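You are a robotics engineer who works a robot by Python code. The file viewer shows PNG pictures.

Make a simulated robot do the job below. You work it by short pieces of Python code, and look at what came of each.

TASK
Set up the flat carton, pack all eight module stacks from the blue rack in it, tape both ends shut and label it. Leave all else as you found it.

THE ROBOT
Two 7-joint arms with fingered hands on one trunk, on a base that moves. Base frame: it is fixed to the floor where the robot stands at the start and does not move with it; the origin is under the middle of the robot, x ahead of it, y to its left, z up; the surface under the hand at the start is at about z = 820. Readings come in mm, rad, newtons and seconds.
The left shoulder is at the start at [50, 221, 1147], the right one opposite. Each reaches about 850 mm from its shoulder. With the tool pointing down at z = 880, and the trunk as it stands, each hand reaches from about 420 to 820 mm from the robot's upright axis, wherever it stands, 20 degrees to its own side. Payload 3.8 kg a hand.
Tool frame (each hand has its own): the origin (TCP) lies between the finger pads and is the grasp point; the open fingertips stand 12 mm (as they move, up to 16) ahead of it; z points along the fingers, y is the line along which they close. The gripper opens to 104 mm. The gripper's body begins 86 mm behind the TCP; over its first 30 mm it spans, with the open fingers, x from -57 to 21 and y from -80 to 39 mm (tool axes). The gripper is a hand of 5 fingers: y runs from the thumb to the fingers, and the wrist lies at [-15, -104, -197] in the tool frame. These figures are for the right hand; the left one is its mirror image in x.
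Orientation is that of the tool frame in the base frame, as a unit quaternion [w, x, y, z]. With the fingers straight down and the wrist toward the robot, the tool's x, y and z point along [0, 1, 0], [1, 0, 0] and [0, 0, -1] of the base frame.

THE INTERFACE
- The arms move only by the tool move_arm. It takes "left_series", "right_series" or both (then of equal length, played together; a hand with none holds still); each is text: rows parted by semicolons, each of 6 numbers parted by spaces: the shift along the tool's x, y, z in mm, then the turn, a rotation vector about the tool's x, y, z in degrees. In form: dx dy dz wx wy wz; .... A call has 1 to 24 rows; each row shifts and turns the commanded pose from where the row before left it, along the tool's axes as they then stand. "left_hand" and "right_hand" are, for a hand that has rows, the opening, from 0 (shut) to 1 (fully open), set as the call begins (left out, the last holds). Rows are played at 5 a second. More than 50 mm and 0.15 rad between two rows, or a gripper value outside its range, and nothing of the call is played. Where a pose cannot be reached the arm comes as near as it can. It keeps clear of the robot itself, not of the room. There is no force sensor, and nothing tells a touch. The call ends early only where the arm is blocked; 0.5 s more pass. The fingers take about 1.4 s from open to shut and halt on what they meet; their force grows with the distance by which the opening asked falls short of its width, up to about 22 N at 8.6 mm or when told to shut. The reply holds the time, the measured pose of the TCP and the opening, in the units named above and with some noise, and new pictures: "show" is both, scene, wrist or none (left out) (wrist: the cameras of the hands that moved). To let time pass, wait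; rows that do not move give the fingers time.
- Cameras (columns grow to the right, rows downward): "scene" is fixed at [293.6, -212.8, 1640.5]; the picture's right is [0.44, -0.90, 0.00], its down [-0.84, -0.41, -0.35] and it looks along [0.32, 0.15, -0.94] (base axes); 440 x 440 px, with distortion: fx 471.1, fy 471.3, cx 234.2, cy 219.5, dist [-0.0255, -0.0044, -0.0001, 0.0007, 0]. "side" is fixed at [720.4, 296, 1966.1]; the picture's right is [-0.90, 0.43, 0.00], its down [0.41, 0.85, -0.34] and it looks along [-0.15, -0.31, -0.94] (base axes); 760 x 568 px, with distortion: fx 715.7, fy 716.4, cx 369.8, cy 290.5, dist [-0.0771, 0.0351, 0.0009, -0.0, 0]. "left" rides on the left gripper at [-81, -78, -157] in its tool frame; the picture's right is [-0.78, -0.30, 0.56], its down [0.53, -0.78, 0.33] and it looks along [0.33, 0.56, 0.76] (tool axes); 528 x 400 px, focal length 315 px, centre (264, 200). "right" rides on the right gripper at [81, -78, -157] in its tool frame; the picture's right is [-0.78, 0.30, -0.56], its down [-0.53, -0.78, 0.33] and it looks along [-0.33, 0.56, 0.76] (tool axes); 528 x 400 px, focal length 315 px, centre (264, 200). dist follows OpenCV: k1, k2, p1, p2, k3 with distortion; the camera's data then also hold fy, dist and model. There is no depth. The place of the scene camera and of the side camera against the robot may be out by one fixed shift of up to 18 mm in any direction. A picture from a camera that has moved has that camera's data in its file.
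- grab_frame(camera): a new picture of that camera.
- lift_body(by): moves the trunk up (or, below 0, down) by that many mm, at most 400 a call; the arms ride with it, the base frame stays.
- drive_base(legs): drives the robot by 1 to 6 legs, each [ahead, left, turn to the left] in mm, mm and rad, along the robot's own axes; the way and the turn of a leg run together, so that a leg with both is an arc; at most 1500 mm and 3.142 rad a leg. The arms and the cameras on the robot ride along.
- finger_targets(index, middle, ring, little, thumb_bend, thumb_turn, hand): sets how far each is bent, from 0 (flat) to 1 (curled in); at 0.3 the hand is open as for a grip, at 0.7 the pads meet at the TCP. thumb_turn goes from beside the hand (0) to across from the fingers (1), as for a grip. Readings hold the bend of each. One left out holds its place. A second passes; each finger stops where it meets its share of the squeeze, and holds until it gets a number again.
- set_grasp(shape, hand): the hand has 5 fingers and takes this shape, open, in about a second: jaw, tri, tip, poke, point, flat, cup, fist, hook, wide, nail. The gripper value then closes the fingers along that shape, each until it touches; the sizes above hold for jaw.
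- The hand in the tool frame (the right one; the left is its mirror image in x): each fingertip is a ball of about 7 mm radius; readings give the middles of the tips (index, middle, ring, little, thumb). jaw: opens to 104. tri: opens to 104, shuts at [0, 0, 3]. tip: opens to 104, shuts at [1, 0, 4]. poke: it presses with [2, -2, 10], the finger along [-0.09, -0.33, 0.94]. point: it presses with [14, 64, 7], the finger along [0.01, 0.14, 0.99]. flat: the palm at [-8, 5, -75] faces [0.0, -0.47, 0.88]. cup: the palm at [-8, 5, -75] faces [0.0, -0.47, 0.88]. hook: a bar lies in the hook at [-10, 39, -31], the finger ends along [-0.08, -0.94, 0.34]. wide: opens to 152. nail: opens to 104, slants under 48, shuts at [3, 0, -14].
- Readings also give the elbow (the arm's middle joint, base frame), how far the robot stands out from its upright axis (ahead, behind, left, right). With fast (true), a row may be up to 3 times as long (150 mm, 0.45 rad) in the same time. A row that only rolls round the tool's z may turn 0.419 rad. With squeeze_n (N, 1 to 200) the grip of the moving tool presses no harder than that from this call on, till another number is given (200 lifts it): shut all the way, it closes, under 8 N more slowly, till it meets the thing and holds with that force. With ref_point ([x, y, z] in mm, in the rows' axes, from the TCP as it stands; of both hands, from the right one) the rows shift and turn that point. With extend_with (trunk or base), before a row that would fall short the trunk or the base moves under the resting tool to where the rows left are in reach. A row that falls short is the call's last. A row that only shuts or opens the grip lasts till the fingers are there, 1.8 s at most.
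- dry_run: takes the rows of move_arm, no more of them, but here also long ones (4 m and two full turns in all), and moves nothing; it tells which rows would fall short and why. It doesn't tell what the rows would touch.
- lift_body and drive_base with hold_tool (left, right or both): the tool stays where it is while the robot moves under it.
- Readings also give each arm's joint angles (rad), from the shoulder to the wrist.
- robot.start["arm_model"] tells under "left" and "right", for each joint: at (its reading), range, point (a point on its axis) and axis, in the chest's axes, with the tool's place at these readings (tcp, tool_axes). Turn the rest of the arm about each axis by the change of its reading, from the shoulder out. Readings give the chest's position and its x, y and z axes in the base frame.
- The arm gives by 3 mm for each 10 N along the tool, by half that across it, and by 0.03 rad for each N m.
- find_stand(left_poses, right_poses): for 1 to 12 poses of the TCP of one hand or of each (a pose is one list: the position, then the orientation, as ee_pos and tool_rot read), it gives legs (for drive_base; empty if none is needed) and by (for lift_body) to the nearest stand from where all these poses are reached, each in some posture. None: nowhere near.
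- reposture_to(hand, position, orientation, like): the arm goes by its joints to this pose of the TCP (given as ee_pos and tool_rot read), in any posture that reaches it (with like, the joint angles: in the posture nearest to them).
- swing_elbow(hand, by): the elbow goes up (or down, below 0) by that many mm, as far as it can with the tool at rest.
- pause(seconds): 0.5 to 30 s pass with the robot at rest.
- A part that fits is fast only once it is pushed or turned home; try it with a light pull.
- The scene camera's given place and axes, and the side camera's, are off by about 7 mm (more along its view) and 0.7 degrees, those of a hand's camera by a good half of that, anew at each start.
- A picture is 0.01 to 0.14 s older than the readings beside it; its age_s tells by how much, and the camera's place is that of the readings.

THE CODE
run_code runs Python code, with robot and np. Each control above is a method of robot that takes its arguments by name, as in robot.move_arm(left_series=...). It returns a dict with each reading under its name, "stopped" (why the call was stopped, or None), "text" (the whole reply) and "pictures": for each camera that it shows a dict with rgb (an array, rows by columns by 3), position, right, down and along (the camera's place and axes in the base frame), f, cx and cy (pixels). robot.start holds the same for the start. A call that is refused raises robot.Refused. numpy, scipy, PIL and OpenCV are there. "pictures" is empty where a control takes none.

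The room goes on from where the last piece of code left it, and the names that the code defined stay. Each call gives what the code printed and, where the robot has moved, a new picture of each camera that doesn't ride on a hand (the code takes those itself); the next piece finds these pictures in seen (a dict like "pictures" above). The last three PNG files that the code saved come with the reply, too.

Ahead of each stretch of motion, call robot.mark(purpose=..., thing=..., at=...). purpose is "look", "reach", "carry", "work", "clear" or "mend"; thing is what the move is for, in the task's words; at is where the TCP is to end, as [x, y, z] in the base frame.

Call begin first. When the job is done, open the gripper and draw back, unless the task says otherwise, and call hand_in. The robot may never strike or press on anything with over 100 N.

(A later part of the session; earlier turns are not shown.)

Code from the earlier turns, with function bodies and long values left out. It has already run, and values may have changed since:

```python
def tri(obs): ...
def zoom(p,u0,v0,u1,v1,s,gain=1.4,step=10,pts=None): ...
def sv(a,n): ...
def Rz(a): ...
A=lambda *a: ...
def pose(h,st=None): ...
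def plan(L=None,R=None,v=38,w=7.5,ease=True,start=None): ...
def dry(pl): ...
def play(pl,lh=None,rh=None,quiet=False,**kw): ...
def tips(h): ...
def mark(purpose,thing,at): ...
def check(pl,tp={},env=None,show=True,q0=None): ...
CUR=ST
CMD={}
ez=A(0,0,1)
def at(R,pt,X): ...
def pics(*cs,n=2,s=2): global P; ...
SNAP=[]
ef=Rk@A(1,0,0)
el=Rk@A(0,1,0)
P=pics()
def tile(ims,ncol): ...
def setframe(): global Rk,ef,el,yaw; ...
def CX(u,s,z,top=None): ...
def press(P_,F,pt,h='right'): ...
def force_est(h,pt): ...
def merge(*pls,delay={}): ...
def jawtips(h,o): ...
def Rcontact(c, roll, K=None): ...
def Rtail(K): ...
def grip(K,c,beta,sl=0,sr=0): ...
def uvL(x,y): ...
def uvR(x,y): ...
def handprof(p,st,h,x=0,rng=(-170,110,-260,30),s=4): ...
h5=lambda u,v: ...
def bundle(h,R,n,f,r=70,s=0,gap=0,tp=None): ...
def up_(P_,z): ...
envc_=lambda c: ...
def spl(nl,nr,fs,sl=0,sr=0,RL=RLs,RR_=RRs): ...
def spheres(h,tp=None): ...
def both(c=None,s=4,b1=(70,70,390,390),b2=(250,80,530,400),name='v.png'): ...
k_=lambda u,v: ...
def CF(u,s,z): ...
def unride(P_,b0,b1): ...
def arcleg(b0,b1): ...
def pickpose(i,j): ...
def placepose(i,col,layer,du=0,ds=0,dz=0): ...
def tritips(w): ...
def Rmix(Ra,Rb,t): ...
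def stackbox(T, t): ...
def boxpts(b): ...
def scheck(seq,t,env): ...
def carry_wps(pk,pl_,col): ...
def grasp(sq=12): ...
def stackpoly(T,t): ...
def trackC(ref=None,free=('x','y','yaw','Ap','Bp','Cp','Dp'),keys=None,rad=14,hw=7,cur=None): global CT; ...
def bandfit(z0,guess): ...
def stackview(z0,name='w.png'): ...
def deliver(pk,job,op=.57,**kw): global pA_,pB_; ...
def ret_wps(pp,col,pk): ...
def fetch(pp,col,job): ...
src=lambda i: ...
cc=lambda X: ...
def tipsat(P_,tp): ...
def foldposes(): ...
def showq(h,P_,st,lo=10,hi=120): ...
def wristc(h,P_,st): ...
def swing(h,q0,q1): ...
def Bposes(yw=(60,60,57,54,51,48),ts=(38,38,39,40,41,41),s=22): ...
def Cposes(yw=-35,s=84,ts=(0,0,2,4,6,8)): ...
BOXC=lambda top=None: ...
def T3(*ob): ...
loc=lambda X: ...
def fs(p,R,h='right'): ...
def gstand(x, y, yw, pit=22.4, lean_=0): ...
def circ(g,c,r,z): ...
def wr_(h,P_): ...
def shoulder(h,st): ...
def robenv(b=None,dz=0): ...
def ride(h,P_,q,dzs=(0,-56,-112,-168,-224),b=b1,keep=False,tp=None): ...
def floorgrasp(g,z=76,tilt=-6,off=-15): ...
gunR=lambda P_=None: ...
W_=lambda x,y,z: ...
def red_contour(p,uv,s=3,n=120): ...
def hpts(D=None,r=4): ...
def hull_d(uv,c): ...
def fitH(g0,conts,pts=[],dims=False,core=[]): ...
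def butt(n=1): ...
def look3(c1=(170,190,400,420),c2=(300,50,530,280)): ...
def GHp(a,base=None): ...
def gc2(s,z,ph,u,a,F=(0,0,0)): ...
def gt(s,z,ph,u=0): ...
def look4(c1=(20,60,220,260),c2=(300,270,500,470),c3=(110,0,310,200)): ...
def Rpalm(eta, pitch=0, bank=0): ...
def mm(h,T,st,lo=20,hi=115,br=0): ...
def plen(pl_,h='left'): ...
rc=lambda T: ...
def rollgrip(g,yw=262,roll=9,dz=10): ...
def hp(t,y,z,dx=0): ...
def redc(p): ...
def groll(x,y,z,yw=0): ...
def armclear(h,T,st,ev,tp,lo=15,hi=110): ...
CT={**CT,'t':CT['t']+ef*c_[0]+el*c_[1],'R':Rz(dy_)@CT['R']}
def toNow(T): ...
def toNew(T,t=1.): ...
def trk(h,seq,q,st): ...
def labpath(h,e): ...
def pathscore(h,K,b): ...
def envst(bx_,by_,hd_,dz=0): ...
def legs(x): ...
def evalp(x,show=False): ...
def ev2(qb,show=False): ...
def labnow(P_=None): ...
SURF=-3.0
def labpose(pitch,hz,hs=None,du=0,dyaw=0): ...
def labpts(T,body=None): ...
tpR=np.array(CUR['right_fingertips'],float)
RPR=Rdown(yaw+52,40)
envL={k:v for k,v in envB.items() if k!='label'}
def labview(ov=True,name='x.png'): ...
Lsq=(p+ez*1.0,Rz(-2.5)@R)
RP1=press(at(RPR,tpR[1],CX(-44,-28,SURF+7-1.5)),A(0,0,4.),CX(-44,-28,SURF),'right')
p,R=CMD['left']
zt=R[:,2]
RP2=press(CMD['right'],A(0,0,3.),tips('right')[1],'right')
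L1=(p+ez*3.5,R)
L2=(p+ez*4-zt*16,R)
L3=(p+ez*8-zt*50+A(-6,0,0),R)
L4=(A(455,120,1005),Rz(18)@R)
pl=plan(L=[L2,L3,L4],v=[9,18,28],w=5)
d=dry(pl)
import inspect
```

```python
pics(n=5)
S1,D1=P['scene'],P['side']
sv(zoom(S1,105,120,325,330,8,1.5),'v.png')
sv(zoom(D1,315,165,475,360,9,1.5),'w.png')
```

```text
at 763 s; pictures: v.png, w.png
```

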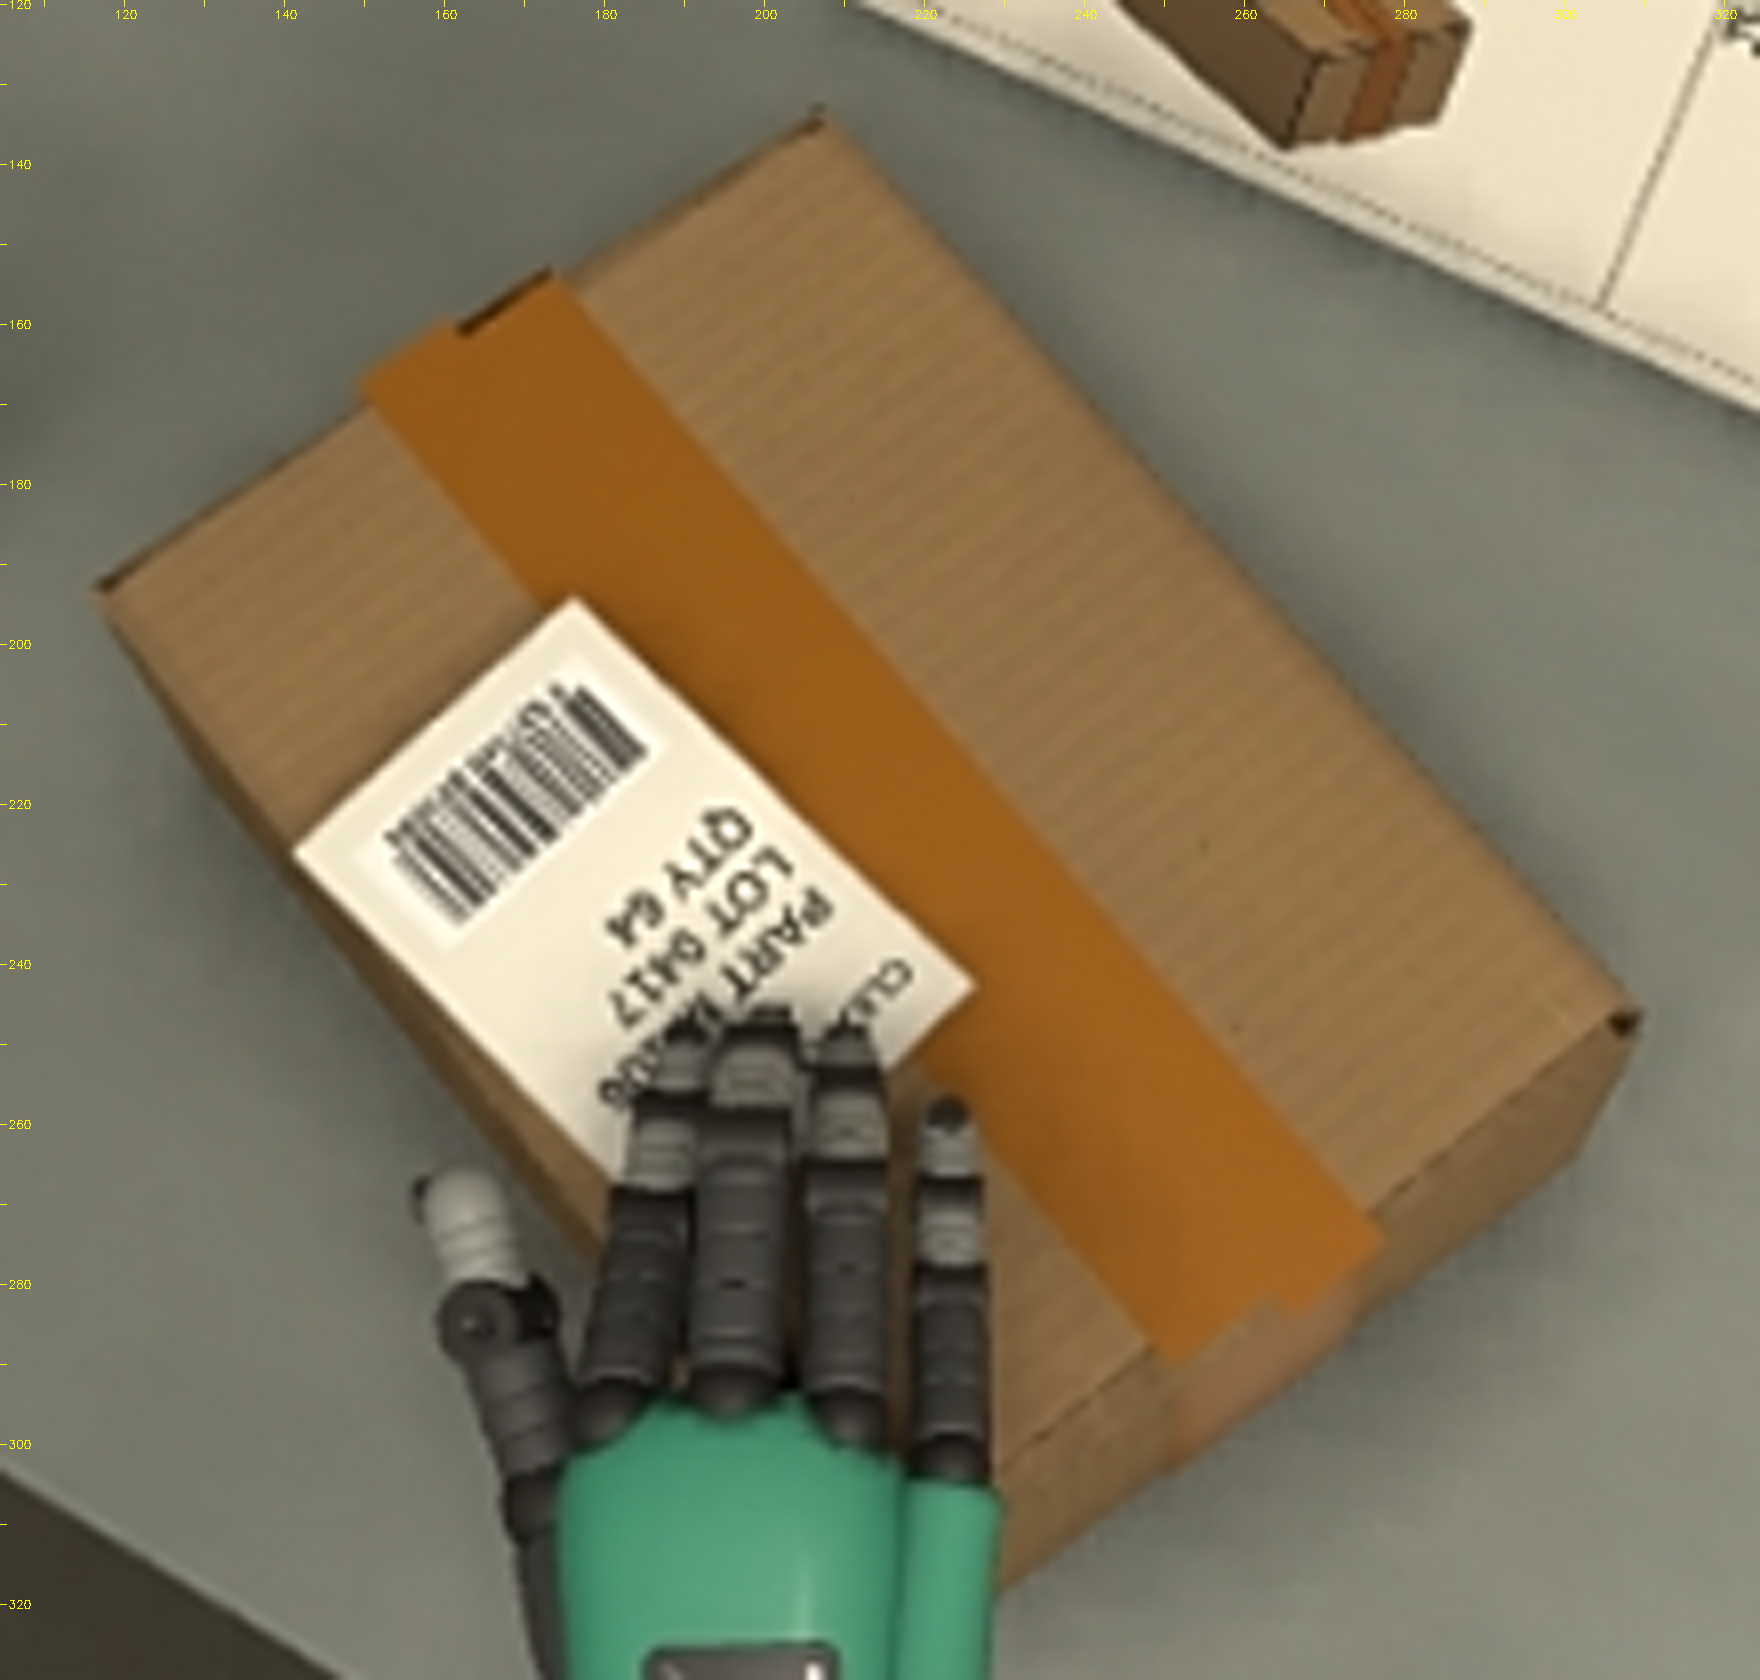

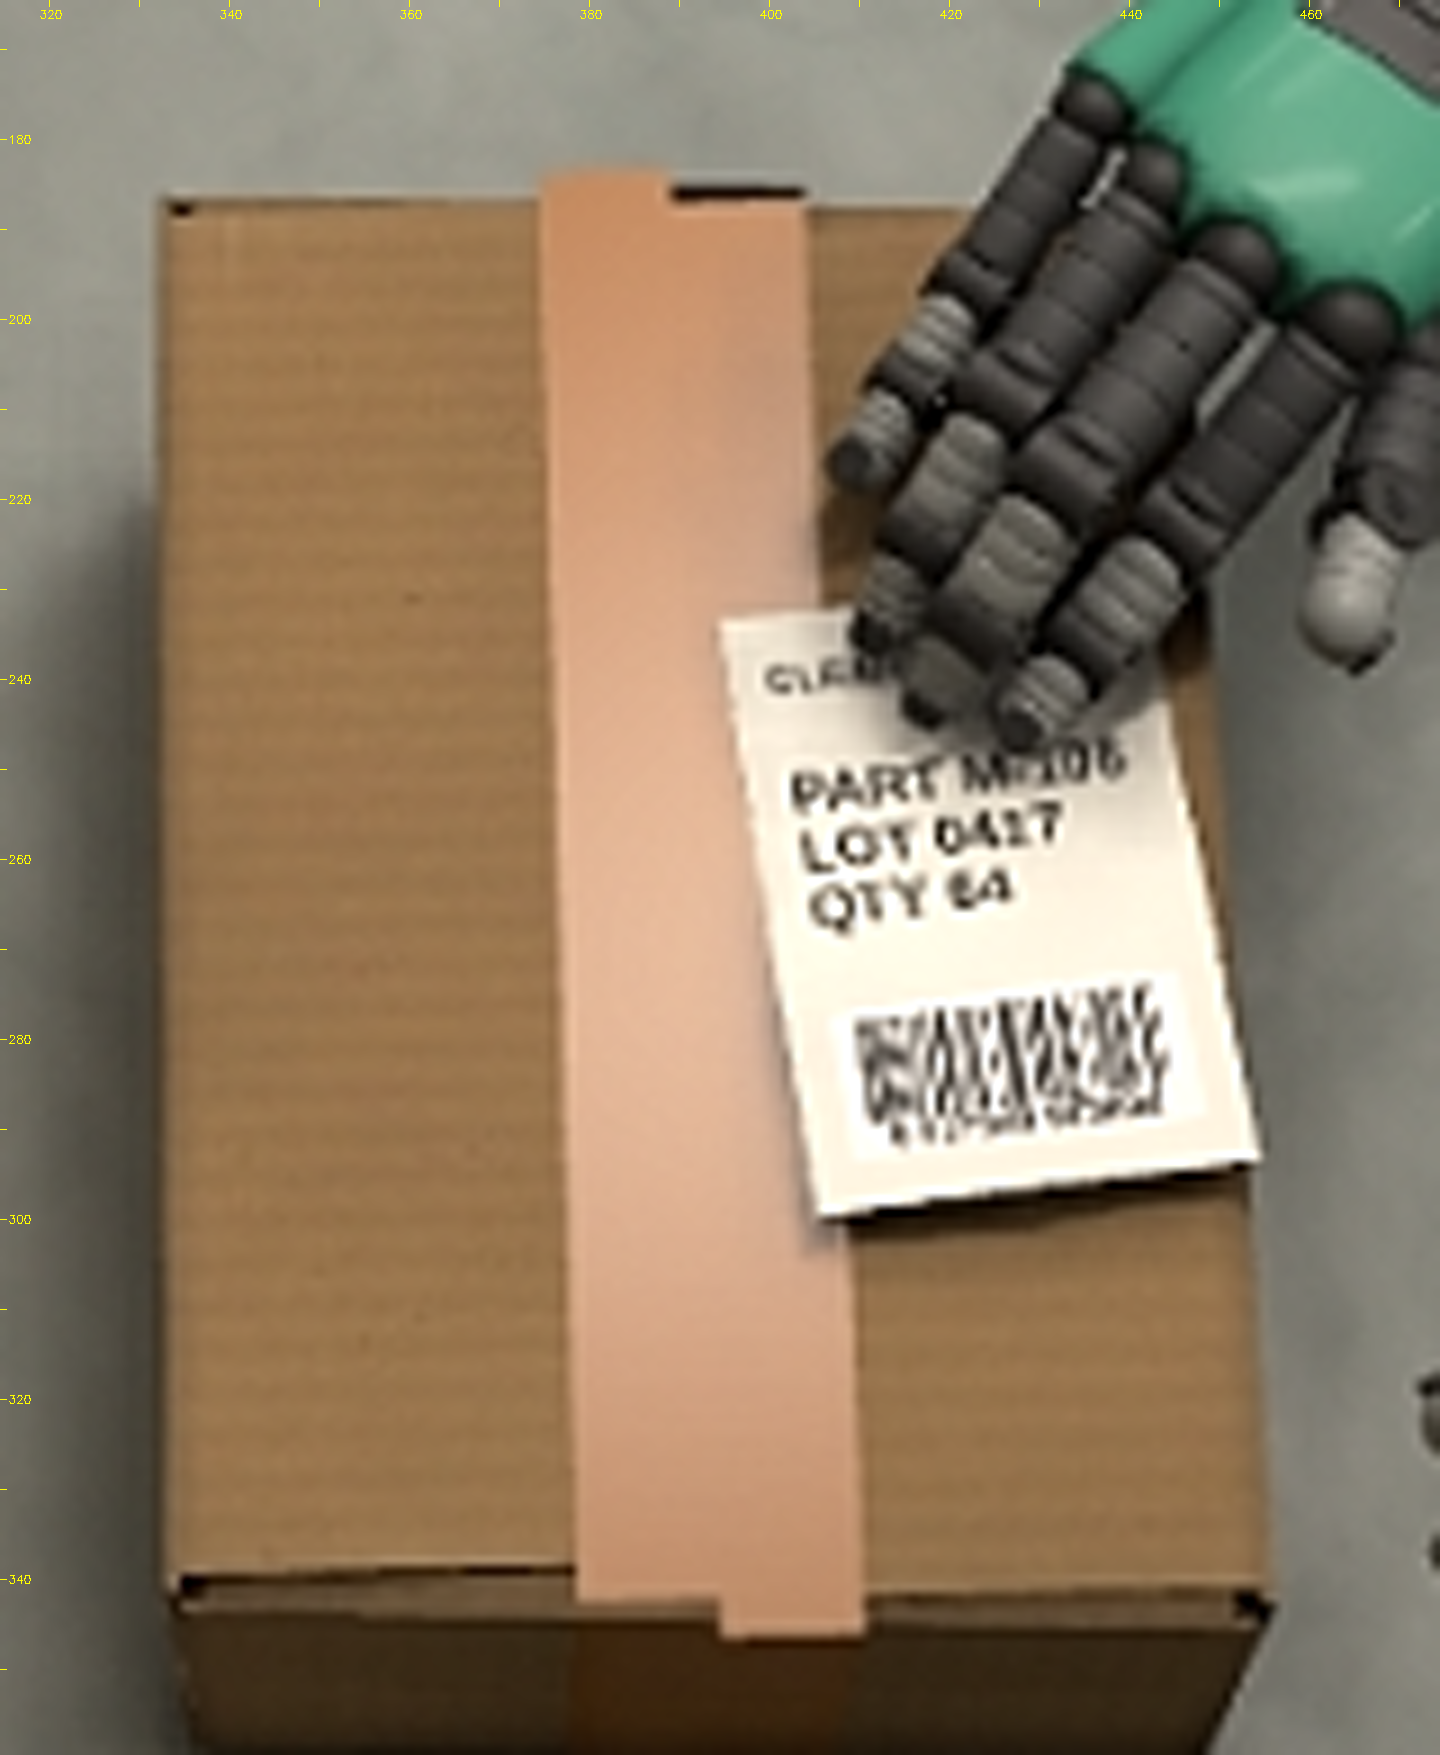

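```python
Xn={k:T3((S1,*a),(D1,*b)) for k,(a,b) in {'nl':((117.9,192.5),(453.3,342.8)),'fl':((206.3,134.7),(335.9,340.6)),'fr':((307.2,247.2),(334.5,187.6))}.items()}
Xo={k:T3((S1,*a),(D1,*b)) for k,(a,b) in {'nl':((120.3,193),(451.5,340.8)),'fl':((208.3,135.8),(334.3,338.2)),'fr':((309.5,249.3),(334.3,185))}.items()}
for k in Xn: print(k,cc(Xo[k]).round(1),cc(Xn[k]).round(1))
a=np.array([Xo[k][:2] for k in Xo]); b=np.array([Xn[k][:2] for k in Xo]); ac,bc=a-a.mean(0),b-b.mean(0)
dth=np.degrees(np.arctan2((ac[:,0]*bc[:,1]-ac[:,1]*bc[:,0]).sum(),(ac*bc).sum())); print('turn',dth)
L_,R_=P['left'],P['right']
sv(tile([zoom(L_,280,255,390,365,8,1.5),zoom(R_,185,80,305,220,6.3,1.8)],2),'x.png')
for k,(a_,b_) in {'tab_far':((176.1,193.8),(405.2,299.9)),'tab_near':((140.7,225.9),(454.8,293.4)),'end_far':((226.5,242.6),(394.2,233.4))}.items():
    t=tri([(S1,*a_),(D1,*b_)]); print(k,cc(t[0]).round(1),np.round(t[1],1))
print(cc(tips('right')).round(1))
```

```text
nl [[-88.5 132.8  -4.2]] [[-91.1 136.   -4.1]]
fl [[ 88.5 125.9  -3.5]] [[ 86.6 129.7  -3. ]]
fr [[  88.5 -133.6   -7.3]] [[  88.1 -128.8   -7.3]]
turn 0.389099960739407
tab_far [[-19.9  69.7   4.9]] [0.2 0.2]
tab_near [[-96.1  60.5   5.2]] [0.2 0.2]
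end_far [[ -6.6 -44.1  -3. ]] [0.1 0.1]
[[ -59.3  -21.7    3.6]
 [ -44.1  -27.3    2.8]
 [ -35.   -41.5    4.6]
 [ -31.   -67.1   13.3]
 [-109.9  -26.8   34.5]]
at 763 s; pictures: x.png
```

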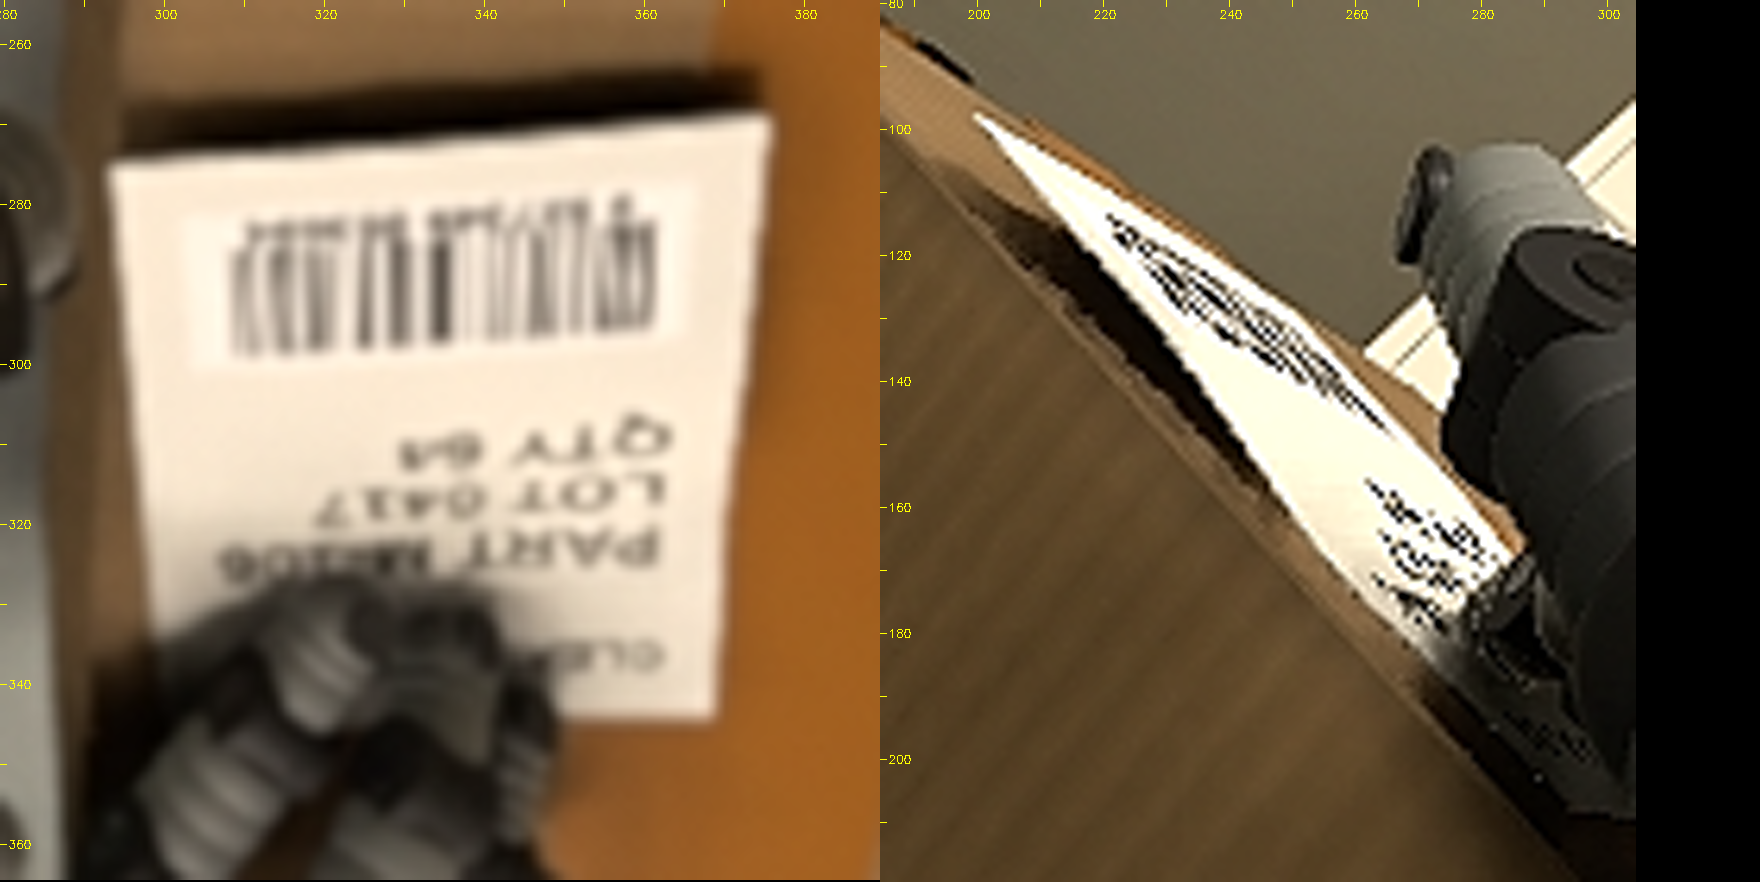

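```python
for i in range(-7,0): print(i,SNAP[i][0].get('time_s'))
sv(tile([zoom(SNAP[i][1]['side'],370,205,470,320,6,1.3) for i in (-5,-4,-3)]+[zoom(SNAP[i][1]['scene'],135,180,235,295,6,1.3) for i in (-5,-4,-3)],3),'v.png')
sv(tile([zoom(SNAP[i][1]['right'],140,20,340,240,4.4,1.8) for i in (-4,-3)],2),'w.png')
```

```text
-7 750.1
-6 754.5
-5 757.2
-4 758.9
-3 763.1
-2 763.1
-1 763.1
at 763 s; pictures: v.png, w.png
```

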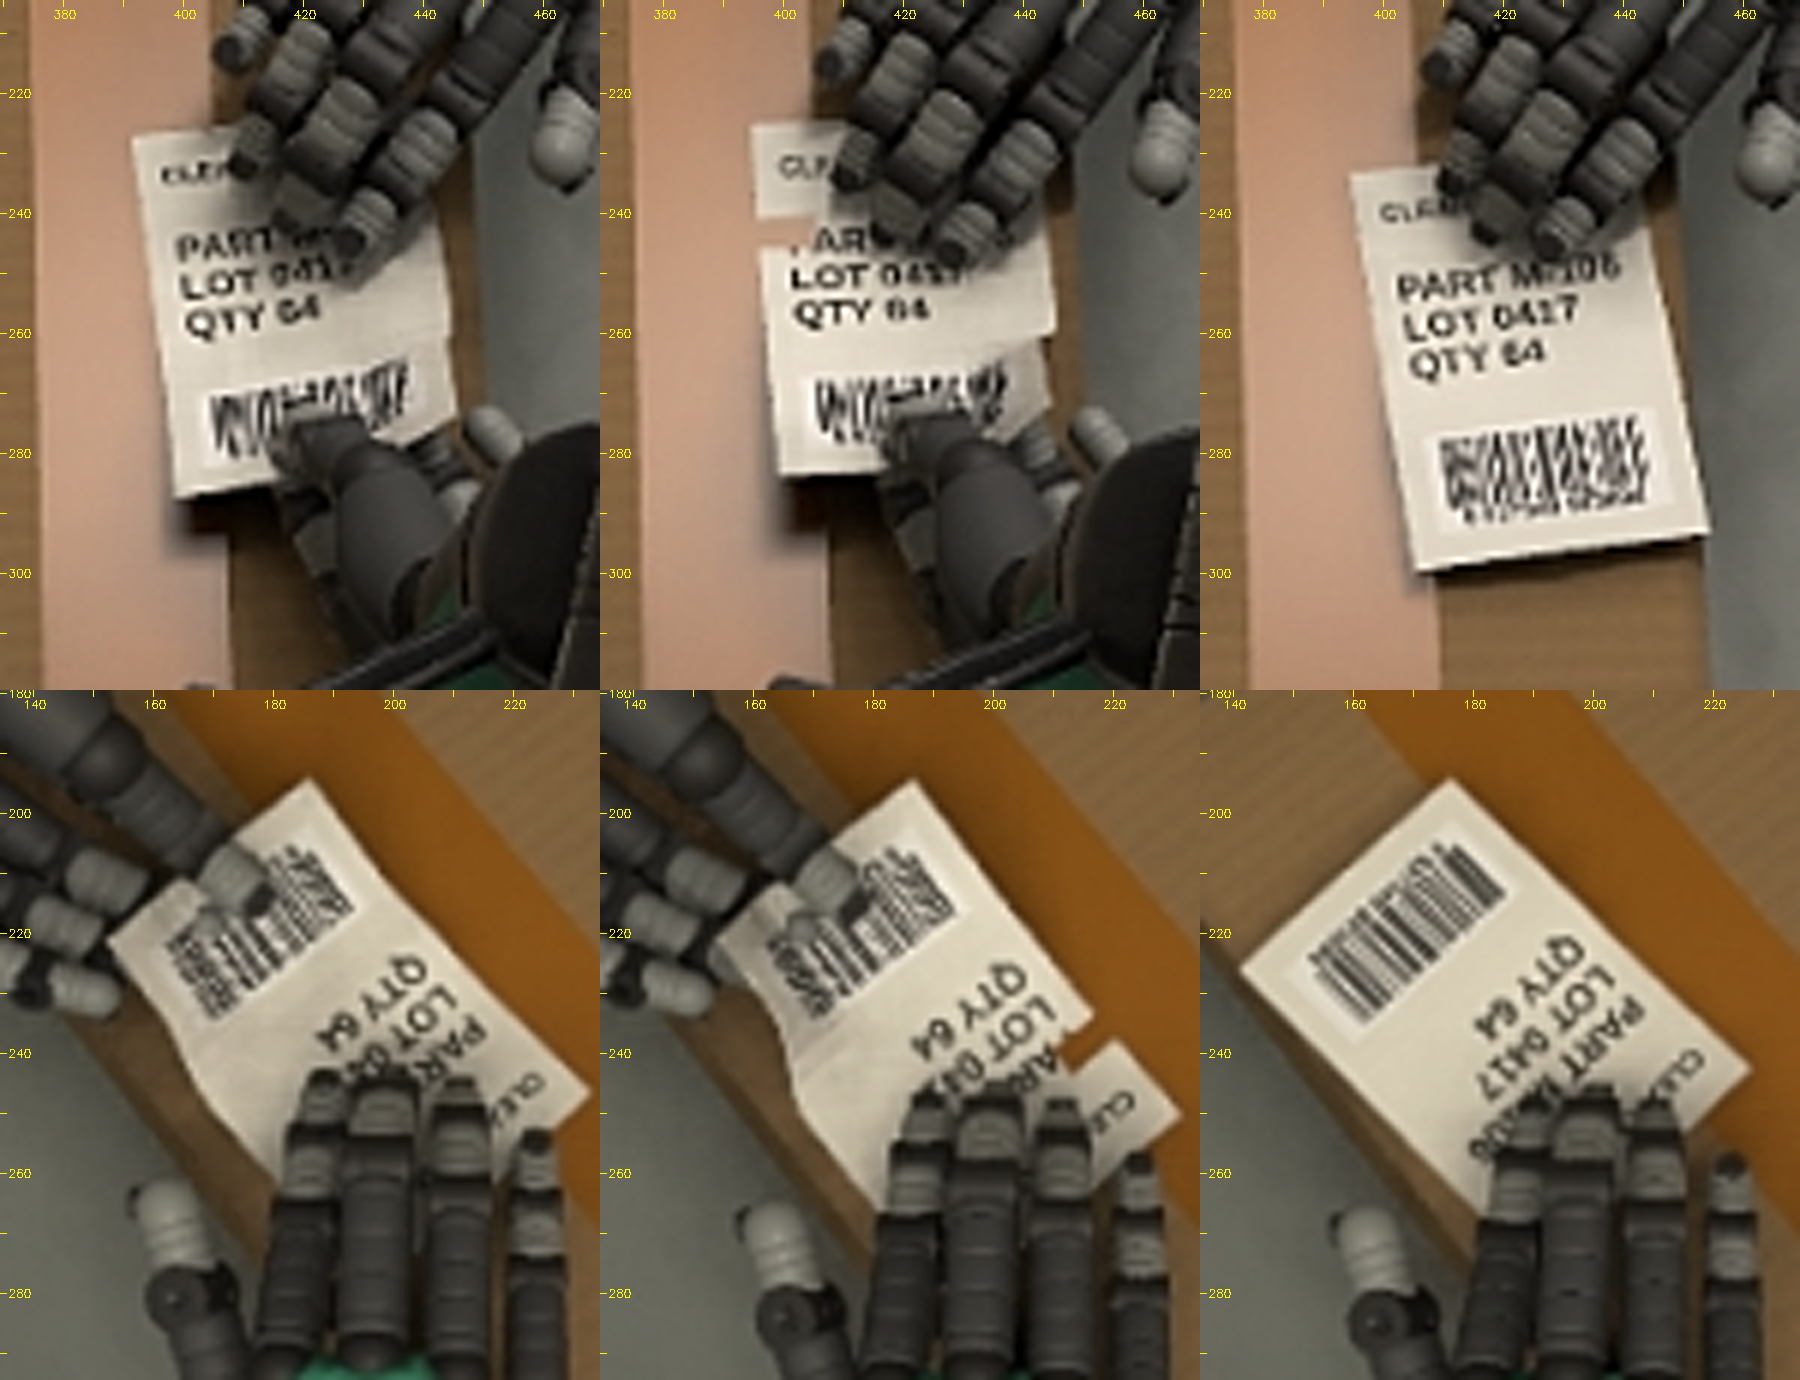

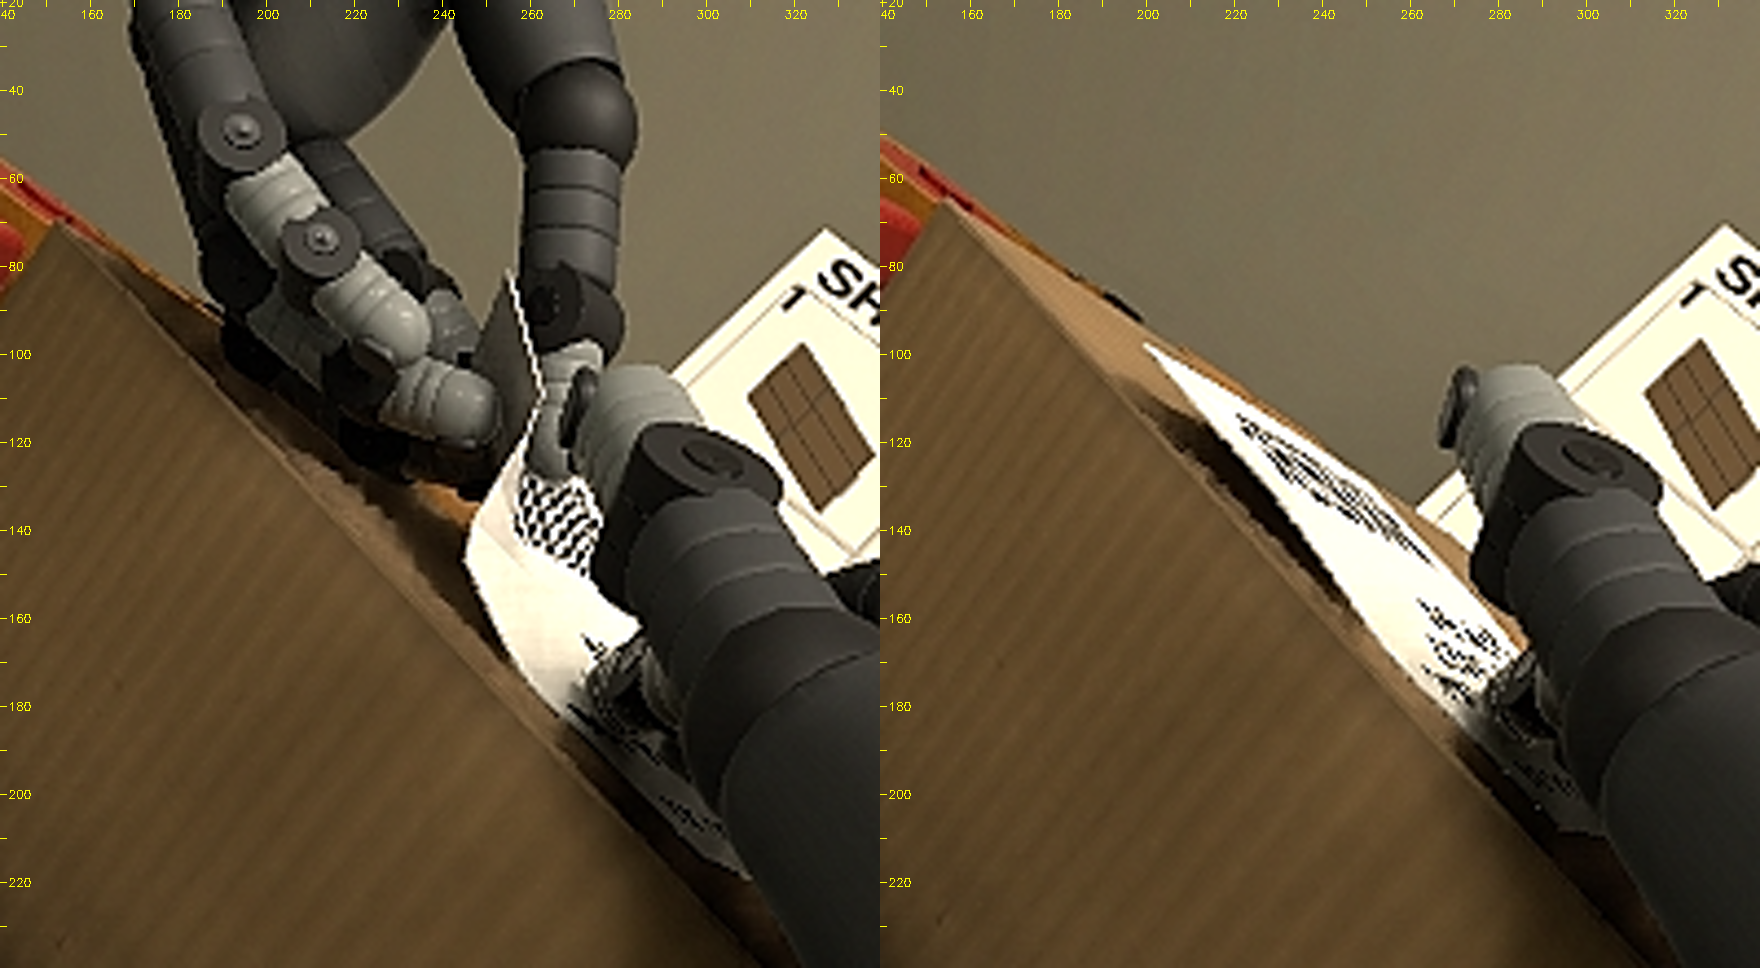

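```python
sh_=(b.mean(0)-a.mean(0)); c0_=CT['t'].copy(); cnew=b.mean(0)+ (Rz(dth)@np.r_[c0_[:2]-a.mean(0),0])[:2]
CT={**CT,'t':A(cnew[0],cnew[1],c0_[2]),'R':Rz(dth)@CT['R']}; setframe(); print(CX(0,0,0))
TGT=np.array([CX(u,s,SURF) for u,s in ((-9,57.5),(-9,-57.5),(-85,-57.5),(-85,57.5))])
def labfit(obs):
    o={k:cc(T3((P['scene'],*a_),(P['side'],*b_)))[0] for k,(a_,b_) in obs.items()}
    d=o['tab_far']-o['end_far']; print({k:v.round(1).tolist() for k,v in o.items()},'skew',np.degrees(np.arctan2(-d[0],d[1])).round(1),'centre',((o['tab_near']+o['end_far'])/2).round(1)); return o
LO=labfit({'tab_far':((176.1,193.8),(405.2,299.9)),'tab_near':((140.7,225.9),(454.8,293.4)),'end_far':((226.5,242.6),(394.2,233.4))})
tp=tips('right'); print(cc(tp).round(1),force_est('right',tp[1]),CUR['right_finger_bend'] if 'right_finger_bend' in CUR else [k for k in CUR if 'right' in k])
pc,Rc_=CMD['right']; pm,Rm=pose('right'); tipC=pc+Rc_@((tp[1]-pm)@Rm); print('commanded middle tip',cc(tipC).round(1))
```

```text
yaw -24.6 [505.81 -52.37 872.  ] {'Am': 90, 'Dm': 90, 'Bm': 90, 'Cm': 90, 'Bp': 90, 'Cp': 90, 'Ap': 92, 'Dp': 93} 88.2
[505.81 -52.37 926.  ]
{'tab_far': [-18.0, 66.2, 4.9], 'tab_near': [-94.3, 57.5, 5.2], 'end_far': [-5.6, -47.8, -3.0]} skew 6.3 centre [-49.9   4.8   1.1]
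[[ -58.1  -25.     3.6]
 [ -42.9  -30.7    2.8]
 [ -33.9  -44.9    4.6]
 [ -30.1  -70.6   13.3]
 [-108.7  -29.8   34.5]] (array([ 0.19, -1.19,  0.13]), array([0.6 , 0.57, 4.24])) ['right_ee_pos', 'right_tool_rot', 'right_width', 'right_shape', 'right_bend', 'right_fingertips', 'right_joint angles', 'right_elbow']
commanded middle tip [[-42.1 -32.  -11.1]]
at 763 s; pictures: none, as the robot has not moved
```

```python
def twist(T,ang,shift,pt):
    p,R=T; Rr=Rz(ang); return (pt+Rr@(p-pt)+shift,Rr@R)
T0=CMD['right']; piv=tp[1]
W=[twist(T0,-7.0*t,ez*3*min(1,2*t)-el*7*t-ef*1*t,piv) for t in (.25,.5,.75,1.)]
pl={'right':W}; d=dry(pl); print(d); assert 'every' in d
mark('mend','label',W[-1][0]); play(pl); tp=tips('right'); print(cc(tp).round(1).tolist(),force_est('right',tp[1]))
labview(False)
```

```text
every row is in reach
right t=764.4 pos [395.9 -74.9 890.6] err [ 2.32  2.95 10.42] rot err [ 0.07 -1.62  0.57] w 43.8 bend [0.26, 0.27, 0.28, 0.3, 0.33, 0.17] q [ 0.78  0.49 -0.64  1.43  1.31 -0.49 -0.6 ]
[[-60.7, -25.7, 2.8], [-44.7, -36.5, 3.0], [-39.8, -48.7, 5.1], [-35.4, -76.5, 14.6], [-108.7, -26.8, 36.1]] (array([ 0.04, -0.94,  0.33]), array([0.25, 1.18, 3.33]))
at 764 s; pictures: scene, side, x.png
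```

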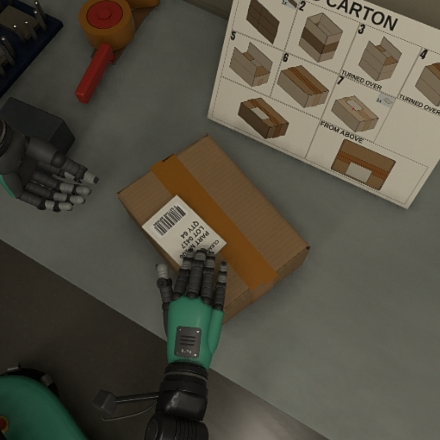

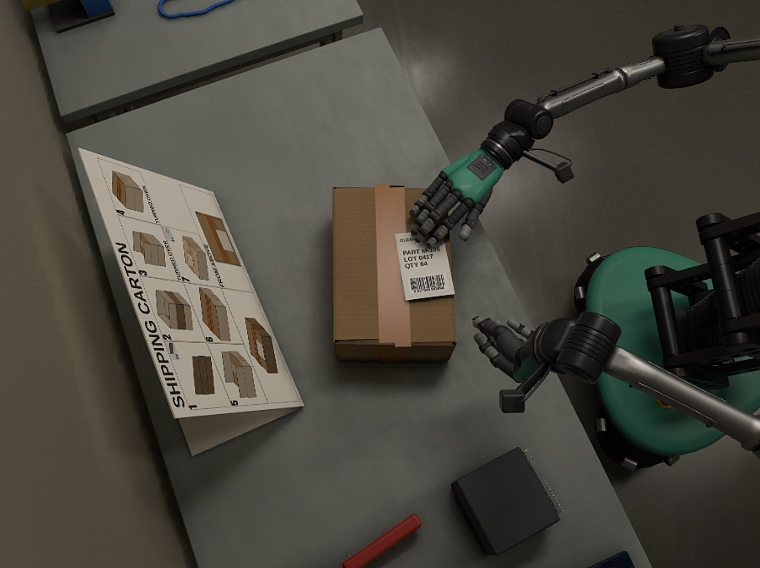

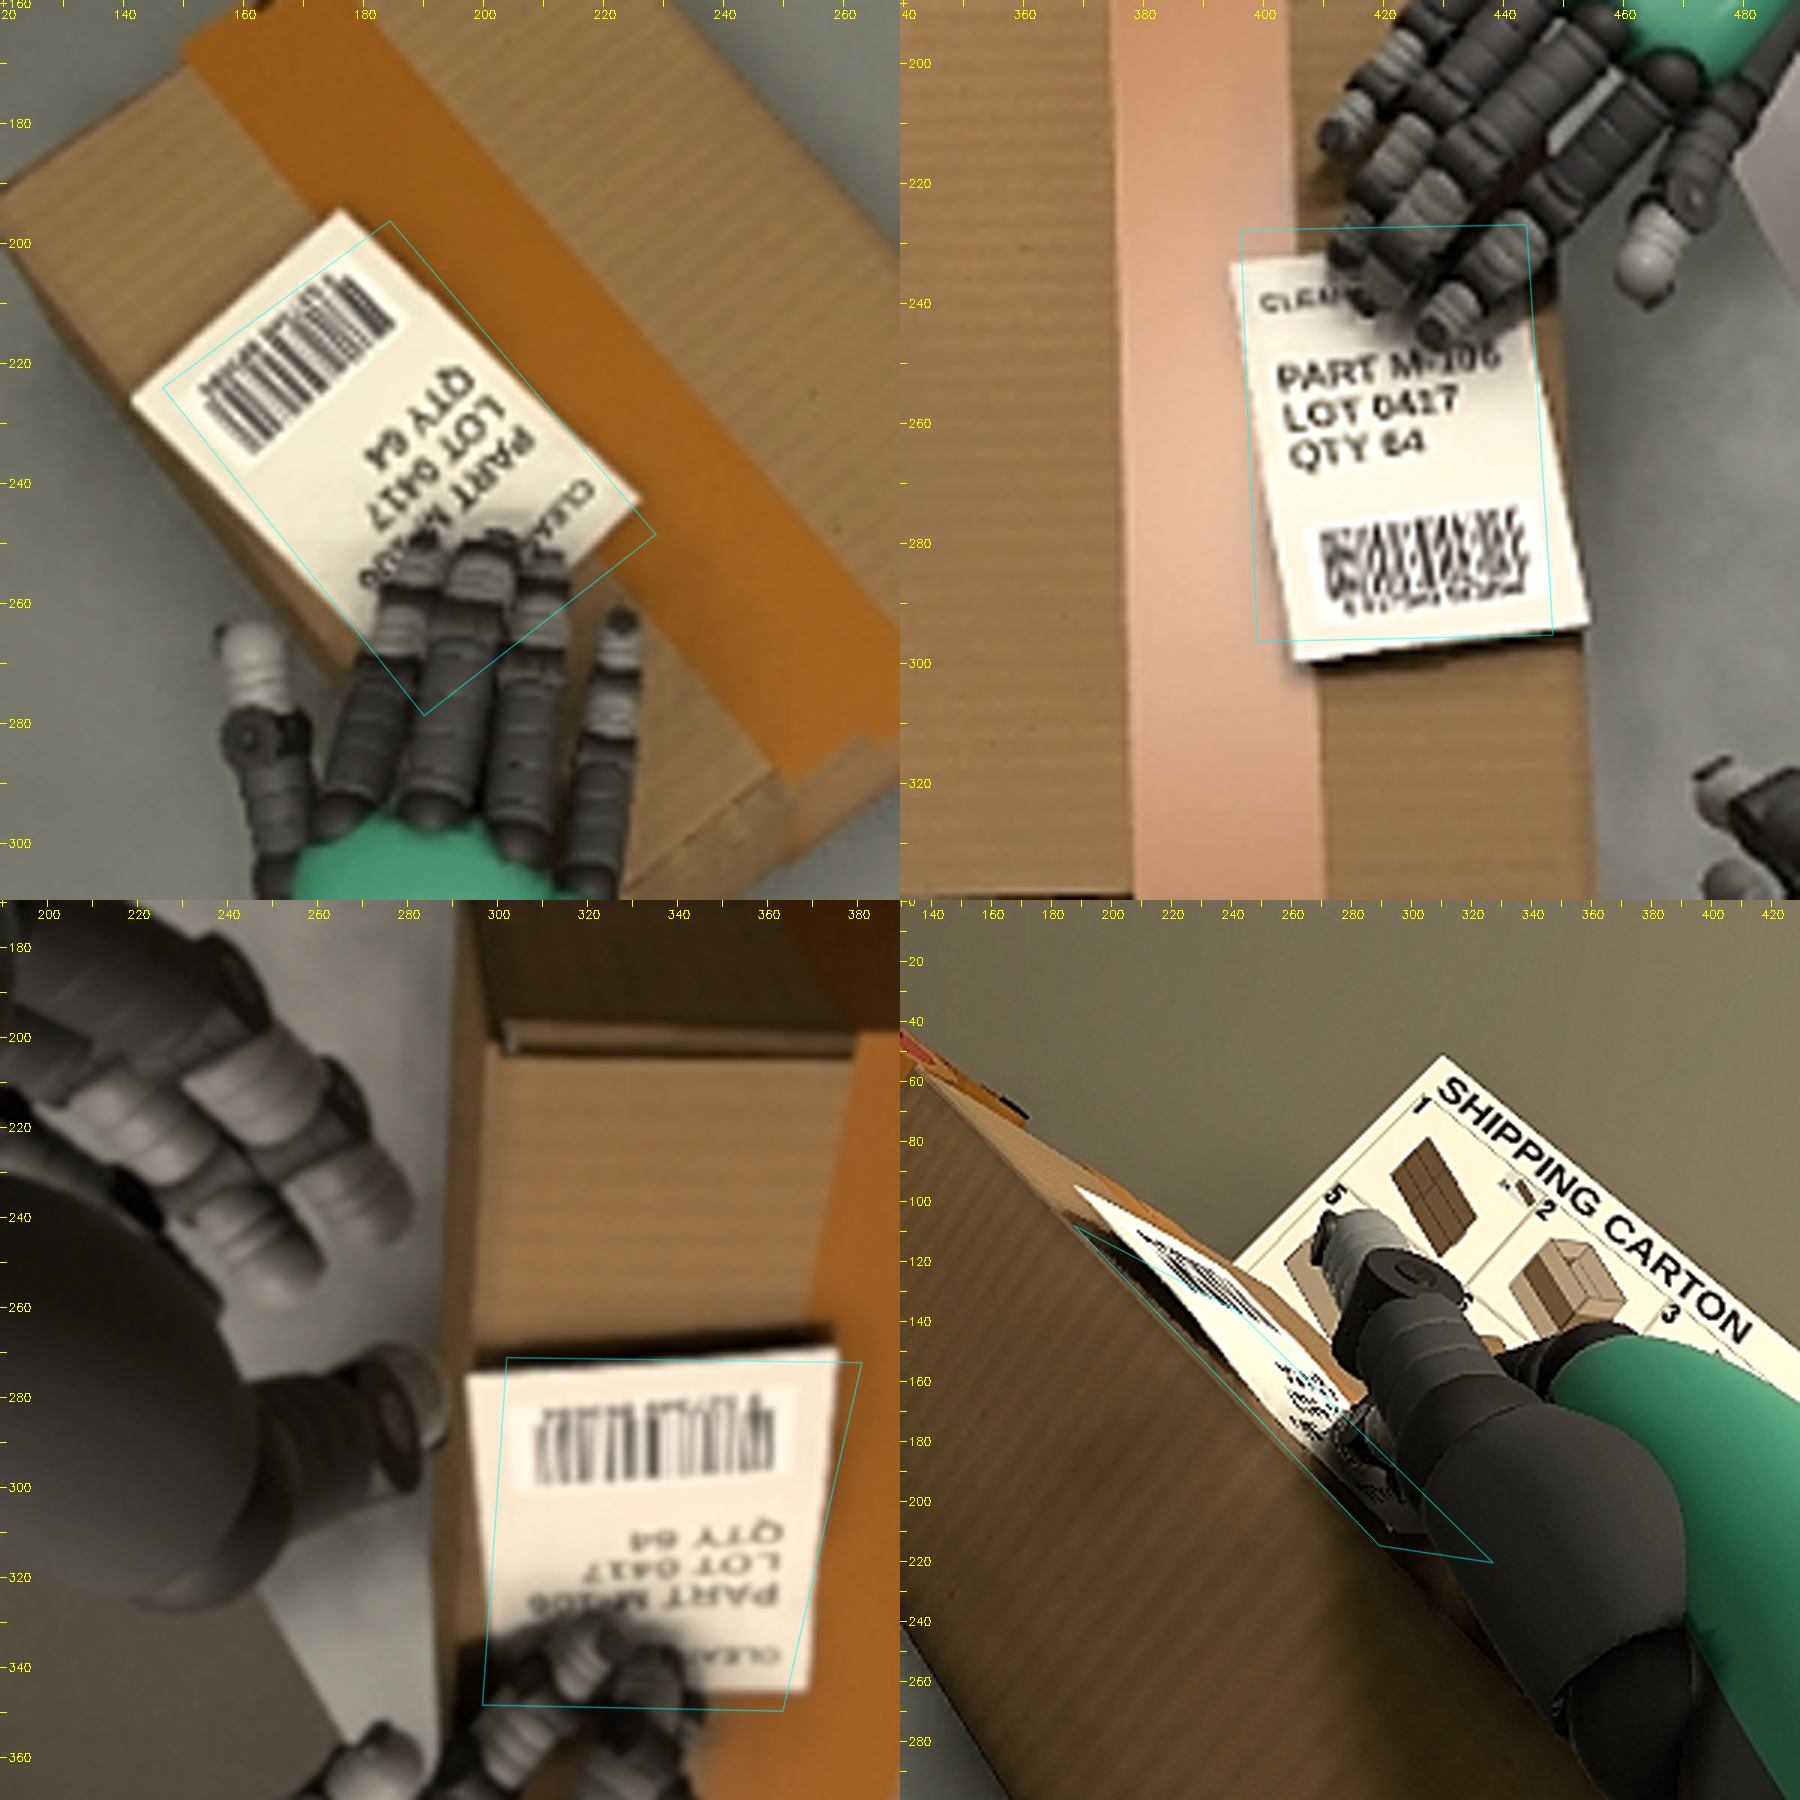

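```python
pics(n=6); R_=P['right']; Rp=SNAP[-3][1]['right']
sv(tile([zoom(R_,170,80,310,225,6.4,2.2),zoom(Rp,180,80,320,225,6.4,2.2)],2),'v.png')
sv(tile([zoom(P['side'],435,235,465,310,14,1.5),zoom(P['scene'],125,205,200,280,14,1.6)],2),'w.png')
o=SNAP[[i for i in range(len(SNAP)) if abs(SNAP[i][0]['time_s']-758.9)<.05][-1]][1]
print('before',cc(T3((o['scene'],231.2,250),(o['side'],395,225.3))).round(1),cc(T3((o['scene'],186.2,194.2),(o['side'],398.7,283.5))).round(1))
```

```text
before [[ -7.4 -61.9  -3.1]] [[-8.7 46.8 24.7]]
at 764 s; pictures: v.png
```

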